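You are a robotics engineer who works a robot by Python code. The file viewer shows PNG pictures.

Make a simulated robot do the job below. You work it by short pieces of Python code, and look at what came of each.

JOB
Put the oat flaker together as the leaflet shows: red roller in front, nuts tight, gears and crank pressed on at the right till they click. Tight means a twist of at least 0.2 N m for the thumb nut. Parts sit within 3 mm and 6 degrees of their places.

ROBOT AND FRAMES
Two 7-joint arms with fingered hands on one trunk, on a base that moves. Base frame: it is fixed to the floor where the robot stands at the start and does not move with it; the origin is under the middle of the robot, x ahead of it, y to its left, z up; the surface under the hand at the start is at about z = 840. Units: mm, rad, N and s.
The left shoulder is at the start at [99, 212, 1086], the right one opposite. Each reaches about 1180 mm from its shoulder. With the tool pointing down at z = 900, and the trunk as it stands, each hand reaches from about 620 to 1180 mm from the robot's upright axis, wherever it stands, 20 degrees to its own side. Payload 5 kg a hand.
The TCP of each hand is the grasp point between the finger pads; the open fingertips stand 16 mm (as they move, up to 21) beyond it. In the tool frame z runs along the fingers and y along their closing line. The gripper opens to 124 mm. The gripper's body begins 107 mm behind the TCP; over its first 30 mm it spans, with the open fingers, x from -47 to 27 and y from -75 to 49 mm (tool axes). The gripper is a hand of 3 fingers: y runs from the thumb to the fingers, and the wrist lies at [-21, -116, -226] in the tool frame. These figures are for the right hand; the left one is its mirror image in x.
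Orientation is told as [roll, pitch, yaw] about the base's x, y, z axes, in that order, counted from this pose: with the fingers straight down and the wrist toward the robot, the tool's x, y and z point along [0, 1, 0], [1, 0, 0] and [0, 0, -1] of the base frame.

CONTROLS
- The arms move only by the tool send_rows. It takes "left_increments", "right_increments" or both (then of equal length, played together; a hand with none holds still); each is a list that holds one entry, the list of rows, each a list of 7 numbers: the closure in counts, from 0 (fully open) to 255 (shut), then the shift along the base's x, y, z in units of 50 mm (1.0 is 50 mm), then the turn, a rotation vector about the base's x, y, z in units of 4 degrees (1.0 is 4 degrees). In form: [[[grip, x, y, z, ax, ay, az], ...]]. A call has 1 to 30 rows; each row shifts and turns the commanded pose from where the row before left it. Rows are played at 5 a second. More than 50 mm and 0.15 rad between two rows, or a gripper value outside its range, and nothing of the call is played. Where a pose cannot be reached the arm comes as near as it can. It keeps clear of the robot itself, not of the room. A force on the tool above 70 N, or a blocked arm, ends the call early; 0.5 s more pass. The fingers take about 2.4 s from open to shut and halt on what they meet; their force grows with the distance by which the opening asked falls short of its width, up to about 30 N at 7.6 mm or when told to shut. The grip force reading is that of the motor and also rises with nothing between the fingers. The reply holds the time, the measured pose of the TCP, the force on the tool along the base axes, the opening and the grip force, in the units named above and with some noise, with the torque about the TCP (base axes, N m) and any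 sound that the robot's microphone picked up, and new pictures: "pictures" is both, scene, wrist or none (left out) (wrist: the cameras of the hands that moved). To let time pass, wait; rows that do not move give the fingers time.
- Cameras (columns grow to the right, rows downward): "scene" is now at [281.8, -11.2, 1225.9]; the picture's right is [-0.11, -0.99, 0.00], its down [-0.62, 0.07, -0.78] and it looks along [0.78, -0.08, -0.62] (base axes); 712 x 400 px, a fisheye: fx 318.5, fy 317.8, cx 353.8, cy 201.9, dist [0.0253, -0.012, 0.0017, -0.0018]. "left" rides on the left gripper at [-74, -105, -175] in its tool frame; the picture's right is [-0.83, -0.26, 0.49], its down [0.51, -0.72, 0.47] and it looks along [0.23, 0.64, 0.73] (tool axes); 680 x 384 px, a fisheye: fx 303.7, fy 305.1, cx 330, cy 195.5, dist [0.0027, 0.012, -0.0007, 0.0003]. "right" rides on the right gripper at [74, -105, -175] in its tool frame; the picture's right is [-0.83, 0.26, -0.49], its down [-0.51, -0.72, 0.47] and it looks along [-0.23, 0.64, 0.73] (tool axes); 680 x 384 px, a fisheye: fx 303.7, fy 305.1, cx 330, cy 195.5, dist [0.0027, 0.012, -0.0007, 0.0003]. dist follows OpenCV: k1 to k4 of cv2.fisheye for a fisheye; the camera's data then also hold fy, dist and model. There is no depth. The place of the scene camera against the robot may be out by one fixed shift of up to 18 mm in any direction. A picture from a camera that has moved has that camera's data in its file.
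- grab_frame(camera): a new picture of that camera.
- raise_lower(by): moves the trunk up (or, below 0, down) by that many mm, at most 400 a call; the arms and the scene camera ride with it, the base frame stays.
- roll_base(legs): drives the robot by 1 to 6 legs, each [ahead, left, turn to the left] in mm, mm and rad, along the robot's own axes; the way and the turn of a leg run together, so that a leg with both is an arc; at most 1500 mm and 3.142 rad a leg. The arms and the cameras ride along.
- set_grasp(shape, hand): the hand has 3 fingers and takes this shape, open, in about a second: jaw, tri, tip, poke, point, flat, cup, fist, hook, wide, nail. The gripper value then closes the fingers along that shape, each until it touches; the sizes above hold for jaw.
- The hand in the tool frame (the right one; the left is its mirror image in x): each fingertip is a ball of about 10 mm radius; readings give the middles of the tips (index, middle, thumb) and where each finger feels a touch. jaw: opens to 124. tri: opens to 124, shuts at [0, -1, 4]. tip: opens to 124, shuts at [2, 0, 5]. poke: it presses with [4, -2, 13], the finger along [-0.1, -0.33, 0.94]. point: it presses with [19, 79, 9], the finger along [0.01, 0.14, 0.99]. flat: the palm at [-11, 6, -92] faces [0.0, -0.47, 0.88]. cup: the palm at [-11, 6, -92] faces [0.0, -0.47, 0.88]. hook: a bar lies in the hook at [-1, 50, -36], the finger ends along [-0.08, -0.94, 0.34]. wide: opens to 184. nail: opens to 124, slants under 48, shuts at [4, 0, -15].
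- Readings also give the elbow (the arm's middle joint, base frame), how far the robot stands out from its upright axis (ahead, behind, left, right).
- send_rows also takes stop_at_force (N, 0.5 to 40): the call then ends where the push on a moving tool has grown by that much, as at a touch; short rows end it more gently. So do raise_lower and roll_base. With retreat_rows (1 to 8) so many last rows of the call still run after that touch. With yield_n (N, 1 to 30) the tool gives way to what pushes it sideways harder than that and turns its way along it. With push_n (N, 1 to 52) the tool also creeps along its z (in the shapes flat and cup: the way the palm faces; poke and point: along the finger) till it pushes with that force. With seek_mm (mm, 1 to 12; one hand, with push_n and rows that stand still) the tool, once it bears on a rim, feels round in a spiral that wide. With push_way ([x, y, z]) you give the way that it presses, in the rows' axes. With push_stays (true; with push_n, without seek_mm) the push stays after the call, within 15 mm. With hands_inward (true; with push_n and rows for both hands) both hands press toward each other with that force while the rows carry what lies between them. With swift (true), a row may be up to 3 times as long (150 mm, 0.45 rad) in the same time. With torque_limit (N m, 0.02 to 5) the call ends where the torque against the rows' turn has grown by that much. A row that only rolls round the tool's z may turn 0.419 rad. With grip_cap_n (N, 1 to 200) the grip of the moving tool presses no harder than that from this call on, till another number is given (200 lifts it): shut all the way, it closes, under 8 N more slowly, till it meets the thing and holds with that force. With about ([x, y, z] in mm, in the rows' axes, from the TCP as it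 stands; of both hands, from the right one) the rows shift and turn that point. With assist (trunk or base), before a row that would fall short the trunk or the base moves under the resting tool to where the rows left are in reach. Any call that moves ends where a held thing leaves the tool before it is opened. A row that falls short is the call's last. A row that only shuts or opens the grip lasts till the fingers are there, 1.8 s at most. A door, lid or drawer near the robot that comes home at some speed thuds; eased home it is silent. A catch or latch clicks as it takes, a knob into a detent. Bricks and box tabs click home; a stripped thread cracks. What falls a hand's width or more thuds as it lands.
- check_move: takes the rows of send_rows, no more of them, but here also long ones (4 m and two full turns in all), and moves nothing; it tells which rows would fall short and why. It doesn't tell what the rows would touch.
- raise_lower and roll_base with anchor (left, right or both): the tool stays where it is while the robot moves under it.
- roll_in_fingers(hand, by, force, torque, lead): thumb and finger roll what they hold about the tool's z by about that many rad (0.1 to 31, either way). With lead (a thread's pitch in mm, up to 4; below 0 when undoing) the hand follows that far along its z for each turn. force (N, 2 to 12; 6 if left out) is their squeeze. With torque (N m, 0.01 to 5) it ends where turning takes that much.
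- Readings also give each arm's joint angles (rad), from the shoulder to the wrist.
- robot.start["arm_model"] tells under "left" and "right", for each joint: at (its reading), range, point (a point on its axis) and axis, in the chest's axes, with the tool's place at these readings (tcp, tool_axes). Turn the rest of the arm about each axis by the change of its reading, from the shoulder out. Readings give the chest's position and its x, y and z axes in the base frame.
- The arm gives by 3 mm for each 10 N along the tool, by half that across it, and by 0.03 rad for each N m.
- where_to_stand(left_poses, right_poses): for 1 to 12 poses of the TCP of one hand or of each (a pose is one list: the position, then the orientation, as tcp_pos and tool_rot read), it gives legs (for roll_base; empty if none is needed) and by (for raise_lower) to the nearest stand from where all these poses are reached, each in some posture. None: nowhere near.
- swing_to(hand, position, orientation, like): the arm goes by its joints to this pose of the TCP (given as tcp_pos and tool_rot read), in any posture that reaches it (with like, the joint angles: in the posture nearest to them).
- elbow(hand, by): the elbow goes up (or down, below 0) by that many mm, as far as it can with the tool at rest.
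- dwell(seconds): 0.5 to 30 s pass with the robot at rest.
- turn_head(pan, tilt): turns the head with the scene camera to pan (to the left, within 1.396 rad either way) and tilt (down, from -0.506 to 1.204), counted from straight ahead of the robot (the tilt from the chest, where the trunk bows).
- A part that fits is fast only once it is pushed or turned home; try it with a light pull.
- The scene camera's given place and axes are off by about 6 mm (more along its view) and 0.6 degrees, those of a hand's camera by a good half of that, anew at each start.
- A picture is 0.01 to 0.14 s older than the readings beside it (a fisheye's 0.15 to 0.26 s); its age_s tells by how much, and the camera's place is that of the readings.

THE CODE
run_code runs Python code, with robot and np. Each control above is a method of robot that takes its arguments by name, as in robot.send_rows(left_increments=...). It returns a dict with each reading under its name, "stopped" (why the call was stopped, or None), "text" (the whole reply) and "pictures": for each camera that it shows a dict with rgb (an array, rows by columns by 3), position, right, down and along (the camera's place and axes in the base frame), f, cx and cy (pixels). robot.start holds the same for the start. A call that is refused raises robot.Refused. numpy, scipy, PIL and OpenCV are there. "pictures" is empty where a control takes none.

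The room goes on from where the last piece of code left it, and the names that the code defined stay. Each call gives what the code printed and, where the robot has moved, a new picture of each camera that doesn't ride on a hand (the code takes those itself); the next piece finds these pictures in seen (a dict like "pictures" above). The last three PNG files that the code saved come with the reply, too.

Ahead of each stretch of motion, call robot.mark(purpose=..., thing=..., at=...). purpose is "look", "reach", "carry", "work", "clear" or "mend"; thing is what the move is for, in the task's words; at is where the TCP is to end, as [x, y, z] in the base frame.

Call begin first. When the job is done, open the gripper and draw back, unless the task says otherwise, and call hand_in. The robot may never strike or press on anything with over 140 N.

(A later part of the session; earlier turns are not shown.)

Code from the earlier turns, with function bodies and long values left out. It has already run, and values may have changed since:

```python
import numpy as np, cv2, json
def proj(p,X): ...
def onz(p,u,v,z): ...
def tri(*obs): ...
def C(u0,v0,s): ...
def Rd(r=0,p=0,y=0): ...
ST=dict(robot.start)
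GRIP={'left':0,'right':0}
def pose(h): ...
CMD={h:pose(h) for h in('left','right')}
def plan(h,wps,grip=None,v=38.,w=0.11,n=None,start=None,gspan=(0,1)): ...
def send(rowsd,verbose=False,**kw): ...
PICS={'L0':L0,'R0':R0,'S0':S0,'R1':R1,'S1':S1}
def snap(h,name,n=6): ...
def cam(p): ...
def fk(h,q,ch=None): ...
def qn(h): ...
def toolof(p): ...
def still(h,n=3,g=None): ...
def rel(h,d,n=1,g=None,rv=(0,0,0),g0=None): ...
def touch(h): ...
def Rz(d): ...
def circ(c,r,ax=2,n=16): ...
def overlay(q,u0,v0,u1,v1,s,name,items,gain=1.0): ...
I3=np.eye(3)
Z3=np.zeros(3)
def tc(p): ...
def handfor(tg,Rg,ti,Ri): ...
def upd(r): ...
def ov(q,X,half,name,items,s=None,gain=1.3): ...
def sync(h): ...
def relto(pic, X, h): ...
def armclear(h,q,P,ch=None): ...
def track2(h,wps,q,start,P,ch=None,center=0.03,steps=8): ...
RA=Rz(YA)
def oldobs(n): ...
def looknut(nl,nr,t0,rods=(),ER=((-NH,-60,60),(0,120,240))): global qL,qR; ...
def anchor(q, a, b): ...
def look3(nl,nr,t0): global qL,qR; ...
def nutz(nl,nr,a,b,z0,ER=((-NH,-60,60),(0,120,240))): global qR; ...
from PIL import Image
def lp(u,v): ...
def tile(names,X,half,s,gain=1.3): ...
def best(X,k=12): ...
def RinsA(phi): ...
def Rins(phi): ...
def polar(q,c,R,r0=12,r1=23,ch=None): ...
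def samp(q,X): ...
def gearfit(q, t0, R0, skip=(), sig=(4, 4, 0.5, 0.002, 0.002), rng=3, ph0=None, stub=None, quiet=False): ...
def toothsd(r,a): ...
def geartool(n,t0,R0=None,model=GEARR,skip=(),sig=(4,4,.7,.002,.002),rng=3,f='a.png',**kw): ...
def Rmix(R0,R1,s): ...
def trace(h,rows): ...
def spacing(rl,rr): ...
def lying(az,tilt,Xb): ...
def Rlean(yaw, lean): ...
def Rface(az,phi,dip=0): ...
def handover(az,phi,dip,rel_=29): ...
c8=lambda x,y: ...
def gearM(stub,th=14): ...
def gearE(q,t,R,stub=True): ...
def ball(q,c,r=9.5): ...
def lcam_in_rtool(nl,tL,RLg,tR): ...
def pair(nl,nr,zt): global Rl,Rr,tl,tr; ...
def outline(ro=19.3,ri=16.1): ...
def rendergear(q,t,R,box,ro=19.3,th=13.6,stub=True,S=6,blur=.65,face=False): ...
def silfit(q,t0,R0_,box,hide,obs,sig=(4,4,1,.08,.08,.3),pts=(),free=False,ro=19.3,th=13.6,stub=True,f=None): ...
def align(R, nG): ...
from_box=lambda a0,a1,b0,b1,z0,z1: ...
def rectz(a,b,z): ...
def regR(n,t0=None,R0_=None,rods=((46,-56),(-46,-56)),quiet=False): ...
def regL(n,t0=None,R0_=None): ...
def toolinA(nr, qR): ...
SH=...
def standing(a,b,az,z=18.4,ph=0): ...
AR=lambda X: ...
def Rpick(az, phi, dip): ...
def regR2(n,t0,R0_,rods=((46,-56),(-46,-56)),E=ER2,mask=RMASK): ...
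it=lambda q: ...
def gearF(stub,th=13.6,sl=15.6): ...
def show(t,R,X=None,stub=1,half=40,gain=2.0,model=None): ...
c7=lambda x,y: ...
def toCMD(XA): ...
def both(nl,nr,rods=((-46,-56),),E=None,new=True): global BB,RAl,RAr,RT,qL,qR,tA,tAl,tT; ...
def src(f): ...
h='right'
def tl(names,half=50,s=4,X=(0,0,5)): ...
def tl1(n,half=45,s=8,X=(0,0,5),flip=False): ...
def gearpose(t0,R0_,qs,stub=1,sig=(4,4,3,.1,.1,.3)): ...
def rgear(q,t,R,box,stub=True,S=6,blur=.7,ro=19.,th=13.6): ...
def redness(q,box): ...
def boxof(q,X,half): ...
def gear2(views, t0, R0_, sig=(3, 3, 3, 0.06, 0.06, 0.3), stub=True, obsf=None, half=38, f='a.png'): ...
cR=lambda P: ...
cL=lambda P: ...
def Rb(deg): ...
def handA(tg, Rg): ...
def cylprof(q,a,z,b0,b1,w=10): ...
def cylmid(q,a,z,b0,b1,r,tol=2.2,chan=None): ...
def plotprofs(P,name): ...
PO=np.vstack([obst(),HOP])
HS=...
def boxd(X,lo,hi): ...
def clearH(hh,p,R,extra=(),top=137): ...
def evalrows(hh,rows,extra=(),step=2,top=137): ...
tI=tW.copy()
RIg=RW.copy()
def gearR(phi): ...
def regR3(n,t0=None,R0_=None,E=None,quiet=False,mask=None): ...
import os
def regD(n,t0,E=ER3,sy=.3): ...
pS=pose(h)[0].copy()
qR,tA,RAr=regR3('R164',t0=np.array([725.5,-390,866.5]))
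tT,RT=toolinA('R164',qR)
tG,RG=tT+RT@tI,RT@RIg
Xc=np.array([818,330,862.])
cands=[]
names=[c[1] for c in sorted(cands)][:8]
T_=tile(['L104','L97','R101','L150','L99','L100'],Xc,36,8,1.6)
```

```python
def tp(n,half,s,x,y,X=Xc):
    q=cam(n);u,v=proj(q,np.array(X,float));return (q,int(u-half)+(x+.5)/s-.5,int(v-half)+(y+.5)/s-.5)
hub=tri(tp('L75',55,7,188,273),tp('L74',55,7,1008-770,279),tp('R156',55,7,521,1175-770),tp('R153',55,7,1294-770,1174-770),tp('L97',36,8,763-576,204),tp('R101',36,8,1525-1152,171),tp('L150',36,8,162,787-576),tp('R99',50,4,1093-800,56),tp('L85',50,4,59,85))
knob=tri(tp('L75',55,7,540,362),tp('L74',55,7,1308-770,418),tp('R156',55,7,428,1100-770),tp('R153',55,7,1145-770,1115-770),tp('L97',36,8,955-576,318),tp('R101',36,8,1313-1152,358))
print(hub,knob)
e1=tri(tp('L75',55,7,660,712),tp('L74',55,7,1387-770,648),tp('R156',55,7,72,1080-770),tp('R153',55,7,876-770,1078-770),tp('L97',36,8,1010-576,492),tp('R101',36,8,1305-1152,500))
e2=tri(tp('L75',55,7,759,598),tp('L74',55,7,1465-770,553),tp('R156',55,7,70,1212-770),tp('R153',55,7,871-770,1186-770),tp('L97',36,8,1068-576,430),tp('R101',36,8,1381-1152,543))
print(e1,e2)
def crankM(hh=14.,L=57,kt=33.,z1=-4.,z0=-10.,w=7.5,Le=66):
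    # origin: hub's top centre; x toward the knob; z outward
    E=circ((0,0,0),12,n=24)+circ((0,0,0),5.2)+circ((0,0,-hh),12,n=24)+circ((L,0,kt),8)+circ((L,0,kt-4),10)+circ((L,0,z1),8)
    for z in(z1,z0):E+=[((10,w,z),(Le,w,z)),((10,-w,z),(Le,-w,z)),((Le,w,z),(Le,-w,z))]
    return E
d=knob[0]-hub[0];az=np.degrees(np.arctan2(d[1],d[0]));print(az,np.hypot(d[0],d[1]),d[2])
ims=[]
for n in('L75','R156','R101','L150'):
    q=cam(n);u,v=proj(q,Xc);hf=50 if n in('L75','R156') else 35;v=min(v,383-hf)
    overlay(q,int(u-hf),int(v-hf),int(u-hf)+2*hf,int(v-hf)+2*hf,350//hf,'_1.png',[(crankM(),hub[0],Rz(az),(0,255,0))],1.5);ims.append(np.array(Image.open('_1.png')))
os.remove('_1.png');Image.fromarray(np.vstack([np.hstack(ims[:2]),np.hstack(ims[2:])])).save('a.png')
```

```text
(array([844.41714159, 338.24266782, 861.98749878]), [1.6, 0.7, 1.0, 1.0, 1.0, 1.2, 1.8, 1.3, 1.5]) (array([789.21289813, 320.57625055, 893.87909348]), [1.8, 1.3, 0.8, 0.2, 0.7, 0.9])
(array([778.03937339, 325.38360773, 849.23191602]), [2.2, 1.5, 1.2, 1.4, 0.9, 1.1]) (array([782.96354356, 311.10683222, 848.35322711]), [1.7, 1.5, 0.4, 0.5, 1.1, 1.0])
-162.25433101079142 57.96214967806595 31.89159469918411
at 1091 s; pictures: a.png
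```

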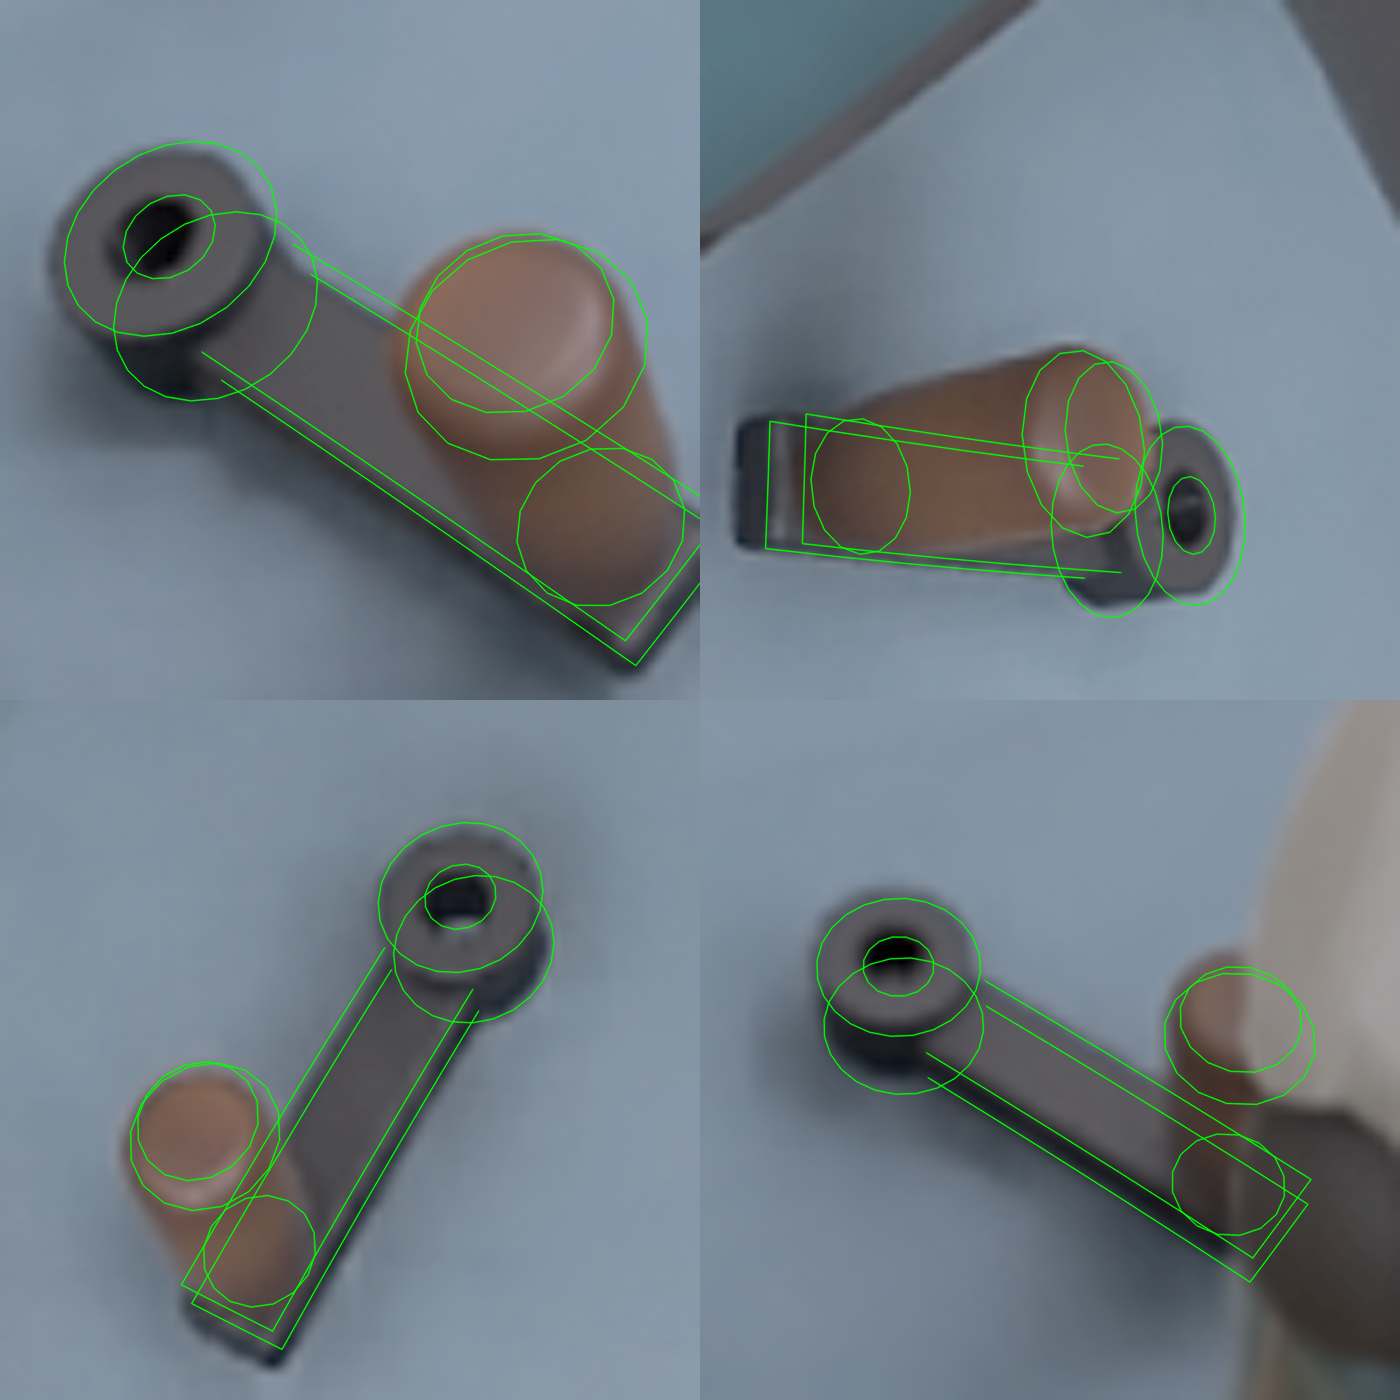

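```python
for Y in(-30,-42,-55,-72):
    Rw=Rd(0,0,Y)
    wr=[((770,-500,1060),Rd(45,30,5)),((760,-150,1100),Rd(0,0,0)),((830,300,960),Rd(0,0,Y*.9)),((844,338,863),Rw)]
    print(Y);q_=track2(h,wr[:],qn(h),CMD[h],PO)
q=cam('R148');im=PICS['R148']['rgb'];
Image.fromarray(cv2.resize(np.clip(PICS['R125']['rgb'][0:140,220:520]*1.2,0,255).astype(np.uint8),None,fx=5,fy=5,interpolation=cv2.INTER_CUBIC)).save('a.png')
Image.fromarray(cv2.resize(np.rot90(np.clip(PICS['R158']['rgb'][0:190,60:360]*1.05,0,255).astype(np.uint8),-1),None,fx=4,fy=4,interpolation=cv2.INTER_CUBIC)).save('b.png')
```

```text
-30
[ 770. -500. 1060.] [45. 30.  5.] [ 2.12  1.09 -1.03  1.1   1.95 -1.73  0.49] err 0.0 cam 108 el [ 348. -620. 1082.] clear 109 158
[ 760. -150. 1100.] [0. 0. 0.] [ 2.37  0.8  -1.25  1.89  1.25 -1.64  1.02] err 0.0 cam 108 el [ 449. -531. 1155.] clear 127 223
[830. 300. 960.] [  0.   0. -27.] [ 2.36 -0.21 -1.57  1.06  1.08 -1.71  1.68] err 0.0 cam 108 el [ 554.  -77. 1158.] clear 141 291
[844. 338. 863.] [  0.   0. -30.] [ 2.26 -0.33 -1.67  0.87  1.05 -1.62  1.72] err 0.0 cam 108 el [ 539.  -20. 1107.] clear 53 423
-42
[ 770. -500. 1060.] [45. 30.  5.] [ 2.12  1.09 -1.03  1.1   1.95 -1.73  0.49] err 0.0 cam 108 el [ 348. -620. 1082.] clear 109 158
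[ 760. -150. 1100.] [0. 0. 0.] [ 2.37  0.8  -1.25  1.89  1.25 -1.64  1.02] err 0.0 cam 108 el [ 449. -531. 1155.] clear 127 223
[830. 300. 960.] [  0.   0. -38.] [ 2.38 -0.27 -1.6   0.96  1.13 -1.79  1.8 ] err 0.0 cam 108 el [ 544.  -49. 1163.] clear 141 291
[844. 338. 863.] [  0.   0. -42.] [ 2.16 -0.4  -1.45  0.72  0.81 -1.8   1.79] err 14.6 cam 108 el [ 525.    9. 1069.] clear 55 438
-55
[ 770. -500. 1060.] [45. 30.  5.] [ 2.12  1.09 -1.03  1.1   1.95 -1.73  0.49] err 0.0 cam 108 el [ 348. -620. 1082.] clear 109 158
[ 760. -150. 1100.] [0. 0. 0.] [ 2.37  0.8  -1.25  1.89  1.25 -1.64  1.02] err 0.0 cam 108 el [ 449. -531. 1155.] clear 127 223
[830. 300. 960.] [  0.   0. -50.] [ 2.39 -0.34 -1.63  0.82  1.19 -1.86  1.92] err 0.0 cam 108 el [ 530.  -16. 1165.] clear 141 291
[844. 338. 863.] [  0.   0. -55.] [ 2.28 -0.4  -1.74  0.6   1.23 -1.83  2.06] err 72.4 cam 108 el [ 525.    9. 1110.] clear 68 453
-72
[ 770. -500. 1060.] [45. 30.  5.] [ 2.12  1.09 -1.03  1.1   1.95 -1.73  0.49] err 0.0 cam 108 el [ 348. -620. 1082.] clear 109 158
[ 760. -150. 1100.] [0. 0. 0.] [ 2.37  0.8  -1.25  1.89  1.25 -1.64  1.02] err 0.0 cam 108 el [ 449. -531. 1155.] clear 127 223
[830. 300. 960.] [  0.   0. -65.] [ 2.43 -0.4  -1.77  0.64  1.4  -1.92  2.13] err 28.2 cam 108 el [ 516.    9. 1173.] clear 146 291
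[844. 338. 863.] [  0.   0. -72.] [ 2.28 -0.4  -1.81  0.57  1.4  -1.92  2.32] err 93.4 cam 108 el [ 525.    9. 1110.] clear 67 444
at 1091 s; pictures: a.png, b.png
```

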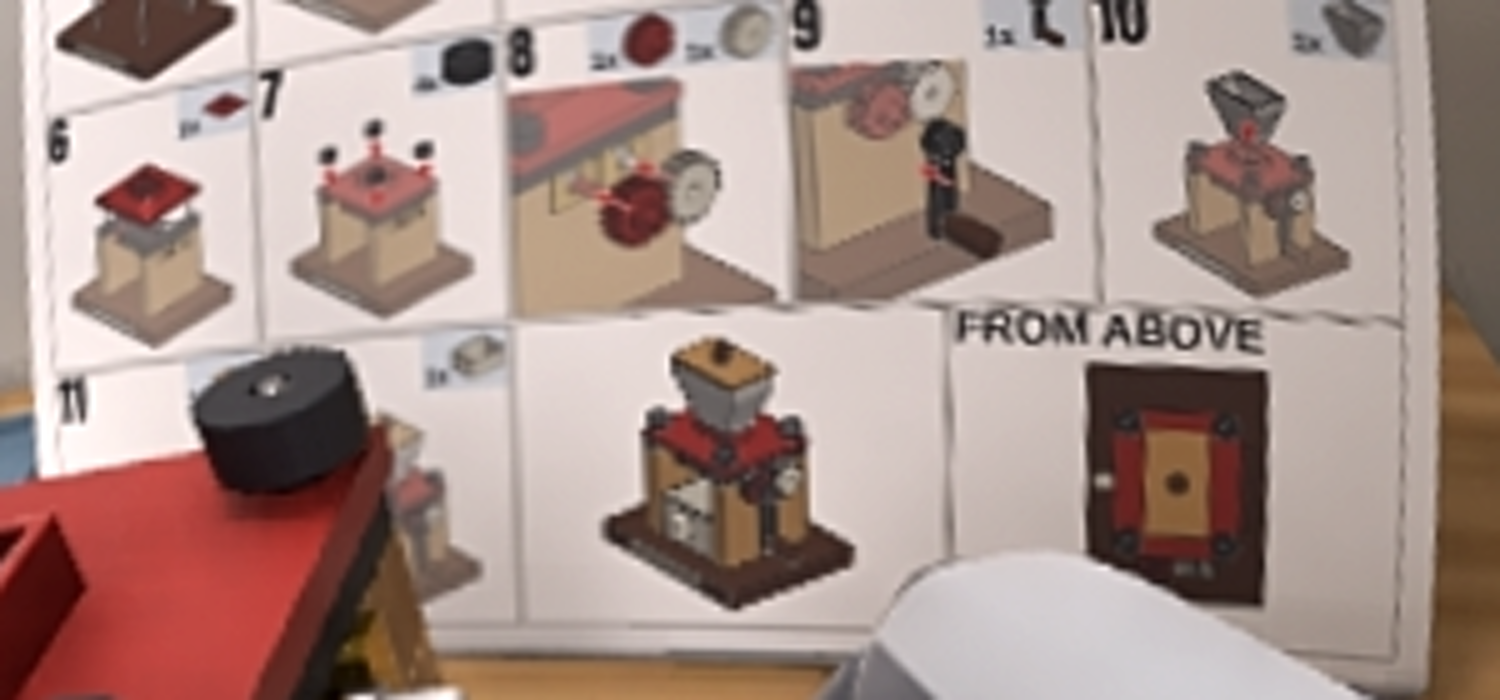

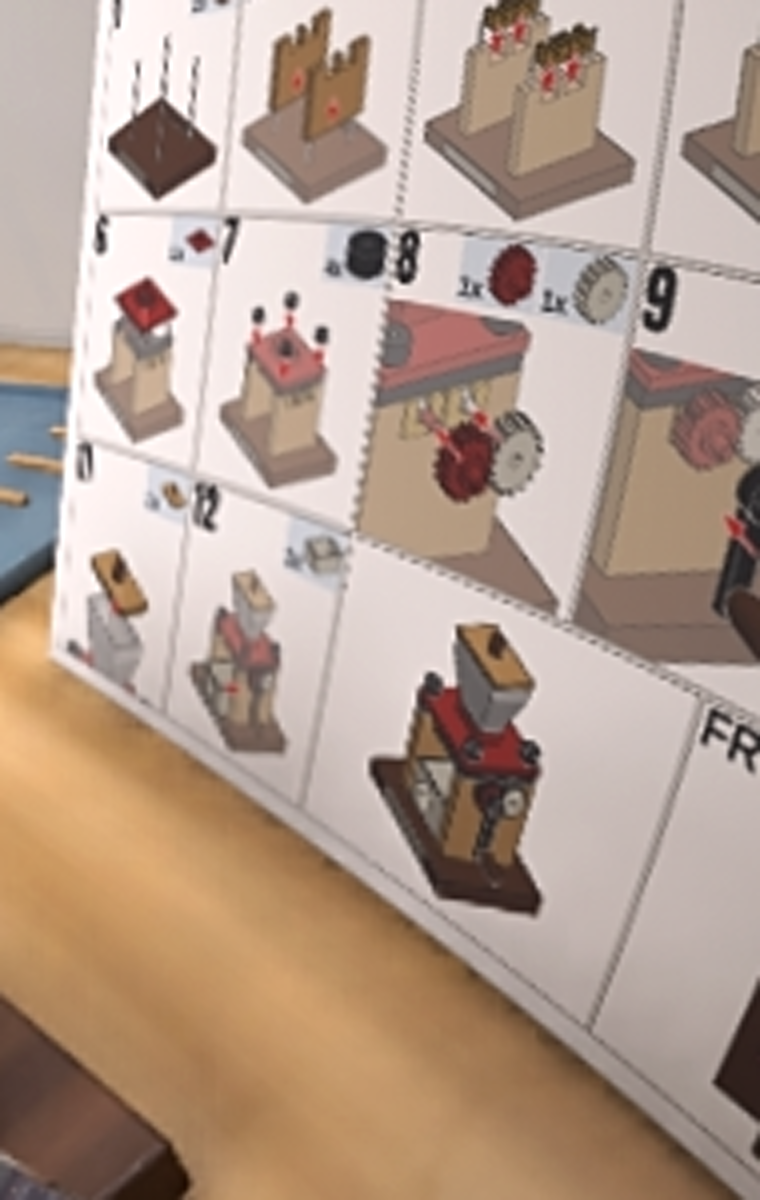

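```python
def crankM(hh=12.8,L=58,kt=32.,z1=-5.5,z0=-12.8,w=7.5,Le=67):
    E=circ((0,0,0),11.5,n=24)+circ((0,0,0),5.2)+circ((0,0,-hh),11.5,n=24)+circ((L,0,kt),7)+circ((L,0,kt-4),10)+circ((L,0,z1),7.5)
    for z in(z1,z0):E+=[((10,w,z),(Le,w,z)),((10,-w,z),(Le,-w,z)),((Le,w,z),(Le,-w,z))]
    return E
tC0,RC0=hub[0].copy(),Rz(az)
LAM=45
RLp=Rlean(az+180,LAM);PCL=np.array([-1.1,-.7,3.7]);pLp=tC0+RC0@[58,0,19]-RLp@PCL
tCL,RCL=RLp.T@(tC0-pLp),RLp.T@RC0      # crank in the left tool
def crankR(azm,el):
    n=-np.array([np.cos(np.radians(azm))*np.cos(np.radians(el)),np.sin(np.radians(azm))*np.cos(np.radians(el)),-np.sin(np.radians(el))]);y=np.array([np.sin(np.radians(azm)),-np.cos(np.radians(azm)),0]);return np.column_stack([np.cross(y,n),y,n])
PSI=55;cs,sn=np.cos(np.radians(PSI)),np.sin(np.radians(PSI))
zR=np.array([sn,0,-cs]);yR=np.array([0,1.,0]);RRC=np.column_stack([np.cross(yR,zR),yR,zR])   # right tool in the crank frame
PCR=np.array([1.0,.6,3.8]);pRC=np.array([0,0,-4.8])-RRC@PCR
def spheres(hh,p,R):
    S=HS.copy()
    if hh=='left':S[:,0]*=-1
    return p+S[:,:3]@R.T,S[:,3]
def hh_clear(pl,Rl,pr,Rr):
    a,ra=spheres('left',pl,Rl);b,rb=spheres('right',pr,Rr);D=np.linalg.norm(a[:,None]-b[None],axis=2)-ra[:,None]-rb[None];return round(D.min()),np.unravel_index(D.argmin(),D.shape)
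print(pLp.round(1));ql=track2('left',[(pLp-60*RLp[:,2],RLp),(pLp,RLp)],qn('left'),CMD['left'],PO)
for azm,el,HC in((35,12,(790,60,1060)),(50,15,(800,110,1050))):
    RC=crankR(azm,el);HC=np.array(HC,float);pl,Rl=handfor(HC,RC,tCL,RCL);pr,Rr=HC+RC@pRC,RC@RRC
    print(azm,hh_clear(pl,Rl,pr,Rr),clearH('left',pl,Rl),clearH('right',pr,Rr))
    q1=track2('left',[(pLp+[0,-10,70],RLp),(pl,Rl)],ql,(pLp,RLp),PO)
    q2=track2(h,[((770,-500,1060),Rd(45,30,5)),((770,-250,1110),Rmix(Rd(45,30,5),Rr,.5)),(pr-50*Rr[:,2],Rr),(pr,Rr)],qn(h),CMD[h],PO)
    t,R,ax,pt=fk('left',q1);print('arms',round(min(armclear('right',q2,[p_])-r_ for p_,r_ in [(pt[5]+(pt[3]-pt[5])*s,60) for s in(0,.33,.66,1)]+[(t+R@[0,-20,-120],55)])))
```

```text
[788.8 324.  882.8]
[776. 364. 925.] [-45.   0.  18.] [ 2.14  1.41 -1.53  1.92  1.45 -0.59  1.15] err 0.0 cam 108 el [ 210.  680. 1078.] clear 100 651
[789. 324. 883.] [-45.   0.  18.] [ 2.05  1.34 -1.51  1.93  1.26 -0.54  1.32] err 0.0 cam 108 el [ 240.  671. 1063.] clear 60 602
35 (25, (np.int64(0), np.int64(8))) [276, 314, 119, 259, 24] [315, 302, 238, 269, 201]
[789. 314. 953.] [-45.   0.  18.] [ 2.1   1.34 -1.42  1.95  1.34 -0.67  1.3 ] err 0.0 cam 108 el [ 244.  670. 1074.] clear 64 602
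[ 762.   44. 1008.] [-45. -78.  35.] [ 1.77  0.78 -1.48  2.23 -0.88 -1.37  1.84] err 0.0 cam 108 el [430. 525. 933.] clear 50 374
[ 770. -500. 1060.] [45. 30.  5.] [ 2.12  1.09 -1.03  1.1   1.95 -1.73  0.49] err 0.0 cam 108 el [ 348. -620. 1082.] clear 109 158
[ 770. -250. 1110.] [ 29.  18. -28.] [ 2.28  1.03 -1.14  1.81  1.49 -1.53  1.5 ] err 0.0 cam 108 el [ 371. -604. 1119.] clear 130 221
[ 776.   51. 1108.] [ 23.   0. -55.] [ 2.54  0.36 -1.49  1.77  1.18 -1.91  2.36] err 0.0 cam 108 el [ 533. -345. 1239.] clear 175 278
[ 792.   62. 1062.] [ 23.   0. -55.] [ 2.57  0.34 -1.62  1.76  1.2  -1.79  2.42] err 0.0 cam 108 el [ 533. -335. 1247.] clear 216 358
arms 91
50 (25, (np.int64(0), np.int64(8))) [260, 338, 138, 231, 25] [365, 328, 205, 226, 191]
[789. 314. 953.] [-45.   0.  18.] [ 2.1   1.34 -1.42  1.95  1.34 -0.67  1.3 ] err 0.0 cam 108 el [ 244.  670. 1074.] clear 64 602
[ 775.   85. 1000.] [-45. -75.  50.] [ 1.85  0.73 -1.57  2.2  -0.8  -1.67  1.76] err 0.0 cam 108 el [457. 503. 952.] clear 41 361
[ 770. -500. 1060.] [45. 30.  5.] [ 2.12  1.09 -1.03  1.1   1.95 -1.73  0.49] err 0.0 cam 108 el [ 348. -620. 1082.] clear 109 158
[ 770. -250. 1110.] [ 29.  17. -20.] [ 2.26  1.02 -1.13  1.77  1.54 -1.51  1.34] err 0.0 cam 108 el [ 374. -602. 1117.] clear 130 220
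[ 790.   99. 1099.] [ 20.   0. -40.] [ 2.49  0.32 -1.45  1.7   1.14 -1.78  2.1 ] err 0.0 cam 108 el [ 545. -325. 1219.] clear 176 268
[ 801.  112. 1052.] [ 20.   0. -40.] [ 2.49  0.3  -1.55  1.7   1.13 -1.7   2.16] err 0.0 cam 108 el [ 548. -317. 1216.] clear 185 373
arms 91
at 1091 s; pictures: none, as the robot has not moved
```

```python
RC=crankR(50,20);HC=np.array([800,110,1070.]);pl,Rl=handfor(HC,RC,tCL,RCL);pr,Rr=HC+RC@pRC,RC@RRC
CMD[h]=sync(h);CMD['left']=sync('left');p,R=CMD[h]
prw=pr-55*Rr[:,2]+[0,-25,0]
wr=[(p+RA@[0,-30,8],None),((768,-500,1050),Rmix(R,Rr,.3)),((772,-330,1105),Rmix(R,Rr,.65)),(prw,Rr)]
g0=GRIP[h];GRIP[h]=165;rr=plan(h,wr,v=42,w=.12);GRIP[h]=g0
evalrows(h,rr,(),2)
g0=GRIP['left'];GRIP['left']=0;rl=plan('left',[(pLp-55*RLp[:,2],RLp)],v=25,w=.07,grip=158,gspan=(0,.7));print(len(rl),spacing(rl,rr))
evalrows('left',rl,(),3)
```

```text
0 [ 759. -481.  958.] [ 1.88  1.14 -1.07  1.09  2.28 -1.75  1.36] e 0.0 clr [14, 143, 730, 776, 51] arm 115 156 cam 108
2 [ 765. -499.  985.] [ 1.97  1.13 -1.08  1.07  2.16 -1.78  1.32] e 0.0 clr [30, 155, 749, 798, 85] arm 133 173 cam 108
4 [ 767. -500. 1033.] [ 2.1   1.14 -1.1   1.15  2.   -1.78  1.31] e 0.0 clr [43, 182, 752, 804, 147] arm 146 207 cam 108
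6 [ 769. -484. 1067.] [ 2.2   1.15 -1.13  1.27  1.86 -1.75  1.32] e 0.0 clr [50, 199, 739, 791, 190] arm 154 235 cam 108
8 [ 771. -402. 1093.] [ 2.27  1.12 -1.16  1.5   1.71 -1.7   1.45] e 0.0 clr [62, 212, 663, 716, 219] arm 144 256 cam 108
10 [ 772. -316. 1106.] [ 2.34  1.04 -1.21  1.68  1.56 -1.69  1.59] e 0.0 clr [80, 218, 583, 636, 236] arm 169 268 cam 108
12 [ 775. -240. 1113.] [ 2.38  0.94 -1.25  1.75  1.48 -1.7   1.71] e 0.0 clr [104, 217, 515, 567, 244] arm 176 270 cam 108
14 [ 779. -163. 1118.] [ 2.44  0.81 -1.31  1.79  1.41 -1.72  1.82] e 0.0 clr [157, 217, 447, 498, 251] arm 211 273 cam 108
16 [ 782.  -84. 1122.] [ 2.49  0.67 -1.37  1.78  1.34 -1.75  1.91] e 0.0 clr [215, 235, 382, 429, 257] arm 221 292 cam 108
18 [ 787.   -4. 1124.] [ 2.54  0.5  -1.44  1.73  1.29 -1.77  1.98] e 0.0 clr [286, 275, 321, 363, 262] arm 223 330 cam 108
20 [ 791.   65. 1125.] [ 2.58  0.35 -1.5   1.66  1.25 -1.78  2.01] e 0.0 clr [351, 323, 276, 311, 264] arm 228 374 cam 108
21 [ 792.   76. 1125.] [ 2.59  0.32 -1.52  1.64  1.25 -1.78  2.02] e 0.0 clr [362, 331, 269, 303, 264] arm 232 383 cam 108
15 [772, 770, 768, 766, 764, 762, 760, 757, 755, 752, 715, 667, 619, 574, 529, 485, 442, 399, 356, 314, 287, 276]
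0 [ 723.  555. 1046.] [ 2.46  1.42 -1.47  1.73  1.47 -1.3   0.34] e 0.0 clr [807, 788, 219, 256, 185] arm 727 794 cam 108
3 [ 735.  514. 1019.] [ 2.37  1.42 -1.44  1.77  1.52 -1.18  0.49] e 0.0 clr [781, 750, 172, 208, 158] arm 727 765 cam 108
6 [747. 468. 990.] [ 2.28  1.43 -1.44  1.82  1.54 -1.03  0.67] e 0.0 clr [728, 701, 125, 154, 128] arm 727 731 cam 108
9 [760. 422. 961.] [ 2.2   1.43 -1.45  1.87  1.54 -0.85  0.86] e 0.0 clr [675, 651, 90, 100, 99] arm 727 696 cam 108
12 [773. 376. 931.] [ 2.11  1.42 -1.47  1.91  1.48 -0.65  1.08] e 0.0 clr [623, 601, 65, 45, 71] arm 713 659 cam 108
14 [777. 361. 922.] [ 2.08  1.41 -1.47  1.92  1.44 -0.59  1.16] e 0.0 clr [607, 584, 56, 28, 62] arm 702 646 cam 108
at 1091 s; pictures: none, as the robot has not moved
```

```python
robot.mark(purpose='clear',thing='white gear',at=(p+RA@[0,-30,8]).round().tolist())
r=send({h:still(h,1,165)},grip_cap_n=8)
robot.mark(purpose='reach',thing='crank',at=pLp.round().tolist())
upd(robot.set_grasp(shape='tip',hand='left'));GRIP['left']=0
r=send({h:rr+still(h,1,165),'left':rl})
snap('left','L151');snap('right','R165')
for n,f in(('L151','a.png'),):
    Image.fromarray(np.clip(PICS[n]['rgb']*1.2,0,255).astype(np.uint8)).resize((1360,768),Image.BICUBIC).save(f)
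ov(cam('L151'),Xc,80,'b.png',[(crankM(),tC0,RC0,(0,255,0))],s=4)
```

```text
>> ["right joints allow a turn about the tool's z of: [0.524, -2.793]"]
right: t=1093.5 pos=[756.5, -467.2, 955.3] rpy=[81.9, 79.9, 1.9] F=[-0.6, 0.5, 0.5] T=[0.01, 0.0, -0.02] open=44.3 gf=0.0
DEV right [ 3.3 -3.7  1.6] 0.005
DEV left [-1.5  0.3  2.3] 0.005
  >> ["left joints allow a turn about the tool's z of: [0.175, -2.443]", "right joints allow a turn about the tool's z of: [1.571, -4.538]"]
right: t=1099.4 pos=[795.3, 72.7, 1126.5] rpy=[15.1, -0.1, -40.2] F=[-0.3, 0.2, -0.1] T=[0.0, 0.0, -0.02] open=44.2 gf=0.1
left: t=1099.4 pos=[775.5, 361.4, 924.0] rpy=[-45.2, -0.1, 17.6] F=[-0.2, 0.8, -0.6] T=[-0.03, -0.02, -0.02] open=48.9 gf=0.0
b.png u0,v0,s 263 181 4
at 1099 s; pictures: scene, a.png, b.png
```

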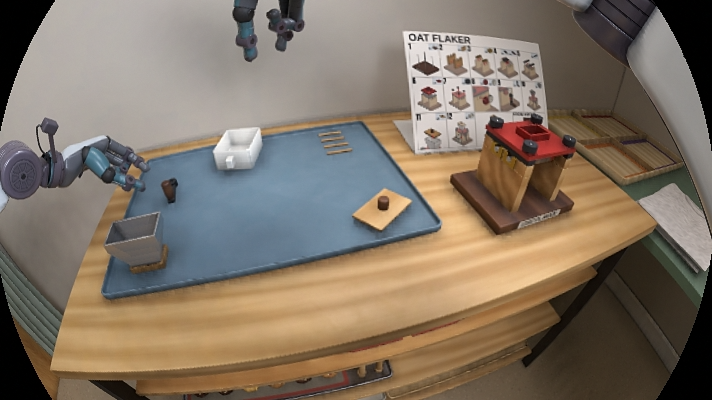

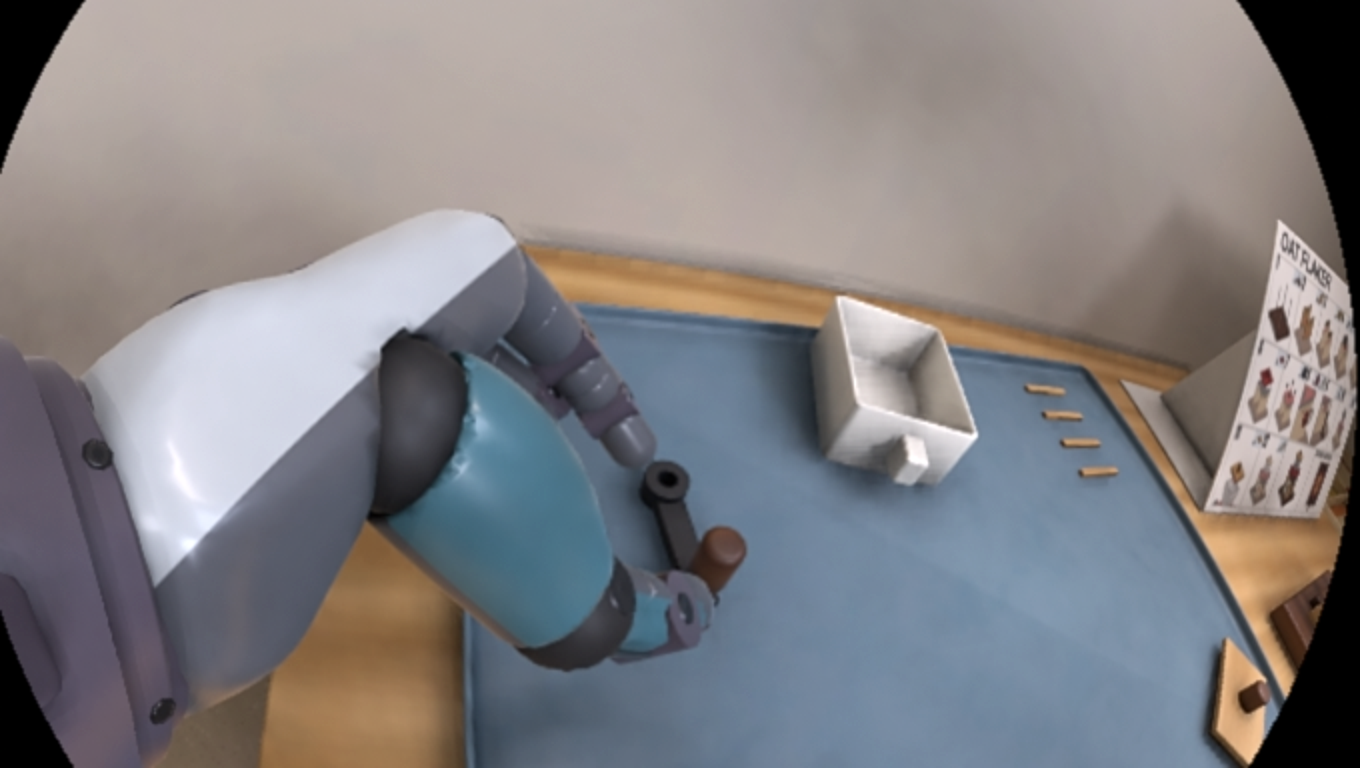

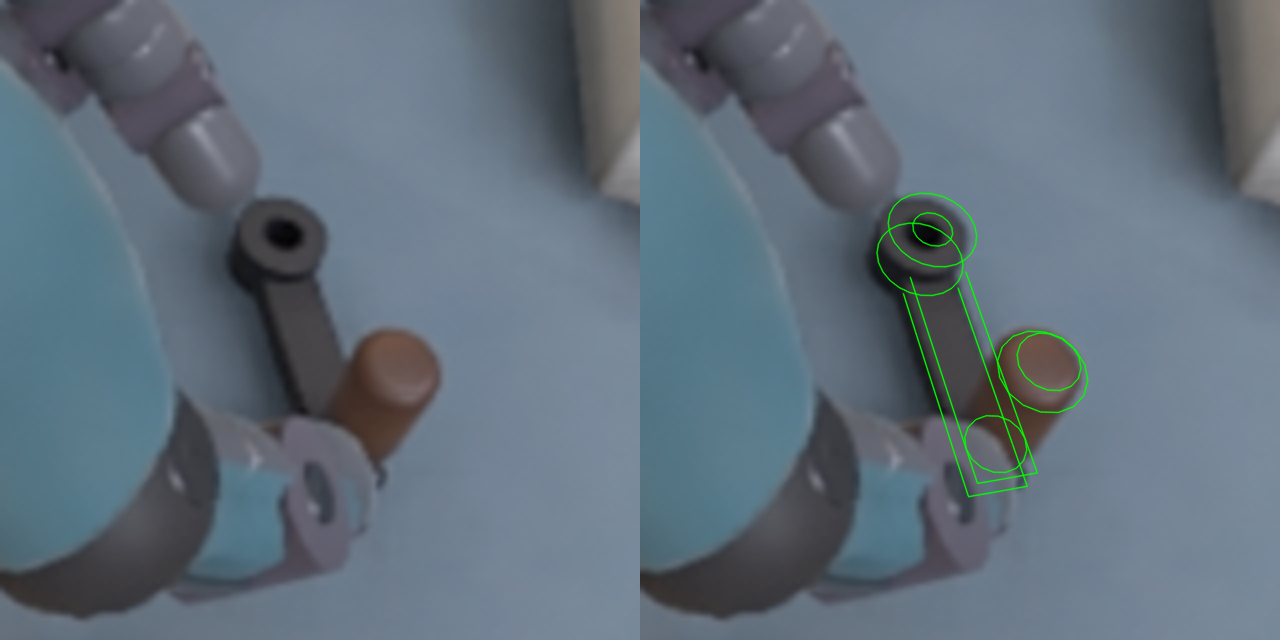

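```python
q=cam('L151');c=C(263,181,4)
Xh=onz(q,*c(283,234),tC0[2]);Xk=onz(q,*c(399,363),tC0[2]+32);print(Xh.round(1),Xk.round(1),np.linalg.norm((Xk-Xh)[:2]),np.degrees(np.arctan2(*(Xk-Xh)[1::-1])))
hl='left';CMD[hl]=sync(hl)
G=relto(PICS['L151'],Xk-[0,0,13],hl);tgL=G-RLp@PCL
robot.mark(purpose='reach',thing='crank',at=tgL.round().tolist())
r=send({hl:plan(hl,[(tgL,RLp)],v=12,grip=176,gspan=(.3,1))+still(hl,3,176)})
touch(hl)
p_=snap(hl,'L152');q=tc(p_)
tt,Rt=toolof(p_);tCL,RCL=Rt.T@(Xh-tt),Rt.T@RC0
ov(q,tCL+RCL@[35,0,10],80,'a.png',[(crankM(),tCL,RCL,(0,255,0)),(sum([ball(q,np.array(f)+[0,1.2,0],9.) for f in ST['left_fingertips'][::2]],[]),Z3,I3,(255,255,0))],s=4)
```

```text
[842.4 340.7 862. ] [788.4 322.8 894. ] 56.847608300946675 -161.6423741162383
  >> ["left joints allow a turn about the tool's z of: [0.175, -2.443]"]
left: t=1101.9 pos=[787.1, 326.9, 882.3] rpy=[-45.2, -0.1, 17.7] F=[0.5, 0.3, -0.2] T=[-0.01, 0.0, -0.02] open=39.8 gf=0.1
left {'left_fingertips': [[-1.4, 29.5, 4.6], [12.9, -3.3, -56.7], [0.1, -30.2, 2.7]]}
a.png u0,v0,s 238 160 4
at 1102 s; pictures: scene, a.png
```

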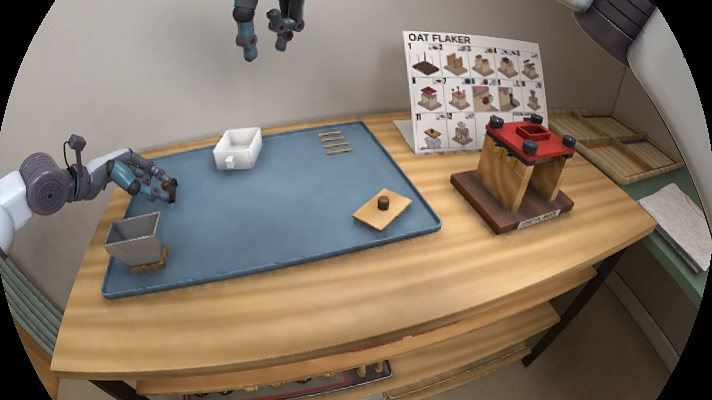

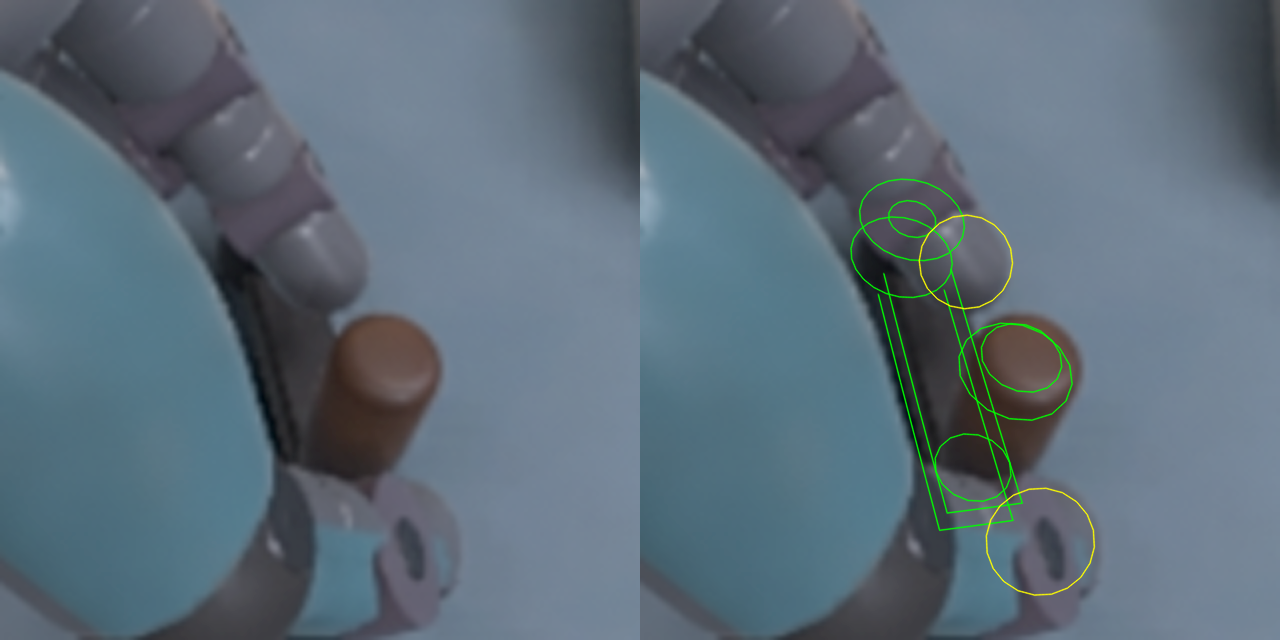

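```python
c=C(238,160,4);Xk2=onz(cam('L152'),*c(389,351),894.);print(Xk2.round(1))
mid=tt+Rt@np.array([-1.1,.6,3.7]);d=Xk2-[0,0,13]-mid;print(mid.round(1),d.round(1),(RC0.T@d).round(1))
CMD[hl]=sync(hl)
r=send({hl:rel(hl,d*[1,1,0],3,g=205)+still(hl,1,255)+still(hl,2,255)},grip_cap_n=12)
touch(hl);print(ST.get('left_mean force'))
p_=snap(hl,'L153');q=tc(p_)
tt,Rt=toolof(p_);tCL,RCL=Rt.T@(Xk2-RC0@[57.5,0,32]-tt),Rt.T@RC0
ov(q,tCL+RCL@[35,0,10],80,'a.png',[(crankM(L=57.5),tCL,RCL,(0,255,0)),(sum([ball(q,np.array(f)+[0,1.2,0],9.) for f in ST['left_fingertips'][::2]],[]),Z3,I3,(255,255,0))],s=4)
```

```text
[788.7 321.8 894. ]
[789.6 322.9 879.4] [-0.9 -1.   1.6] [1.2 0.7 1.6]
DEV left [1.9 1.5 0.9] 0.001
  >> ["left joints allow a turn about the tool's z of: [0.175, -2.443]"]
left: t=1105.6 pos=[788.5, 326.9, 882.7] rpy=[-45.2, -0.1, 17.7] F=[-0.2, 0.5, 0.2] T=[-0.01, -0.01, 0.01] open=13.1 gf=11.9
left {'left_fingertips': [[-2.0, 17.3, 5.1], [12.0, -5.0, -67.9], [-0.5, -16.6, 3.6]], 'left_touch': [[-2.9, 10.6, 6.3], None, [-0.6, -9.2, 4.2]]}
[0.02, 0.11, 0.17]
a.png u0,v0,s 241 160 4
at 1106 s; pictures: scene, a.png
```

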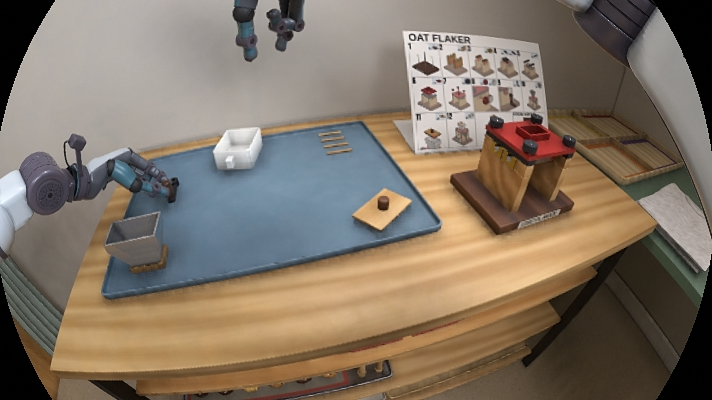

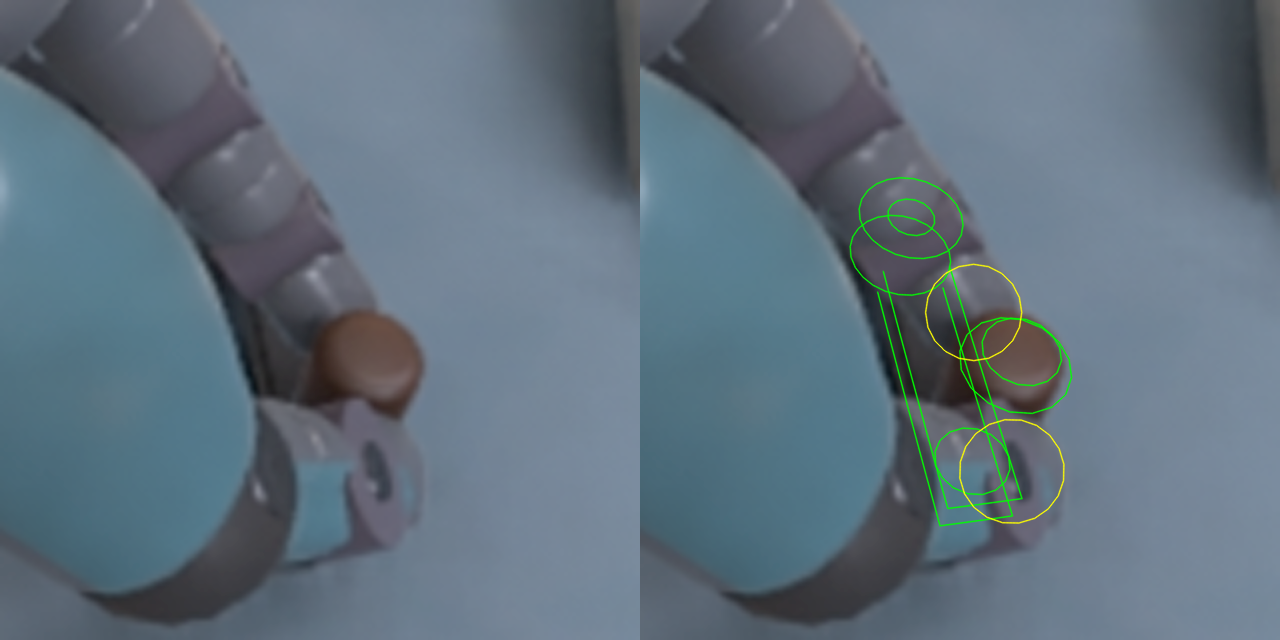

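```python
CMD[hl]=sync(hl)
robot.mark(purpose='carry',thing='crank',at=pl.round().tolist())
r=send({hl:plan(hl,[(CMD[hl][0]+[0,-4,34],None)],v=10)+still(hl,2)},grip_cap_n=12)
touch(hl);print(ST.get('left_mean force'))
p_=snap(hl,'L154');q=tc(p_)
ov(q,tCL+RCL@[35,0,10],80,'a.png',[(crankM(L=57.5),tCL,RCL,(0,255,0))],s=4)
snap(h,'R166');tt,Rt=toolof(p_)
ov(cam('R166'),tt+Rt@(tCL+RCL@[30,0,0]),50,'b.png',[(crankM(L=57.5),tt+Rt@tCL,Rt@RCL,(0,255,0))],s=6)
```

```text
>> ["left joints allow a turn about the tool's z of: [0.175, -2.443]"]
left: t=1107.4 pos=[787.0, 321.5, 917.0] rpy=[-44.9, 0.5, 17.6] F=[0.0, 0.7, 0.1] T=[0.01, -0.01, -0.06] open=13.1 gf=11.9
left {'left_fingertips': [[-2.0, 17.3, 5.1], [12.1, -3.0, -70.8], [-0.5, -16.6, 3.6]], 'left_touch': [[-2.8, 10.6, 6.3], None, [-1.1, -9.4, 5.1]]}
[0.13, -0.18, 0.03]
a.png u0,v0,s 241 160 4
b.png u0,v0,s 60 284 6
at 1107 s; pictures: scene, a.png, b.png
```

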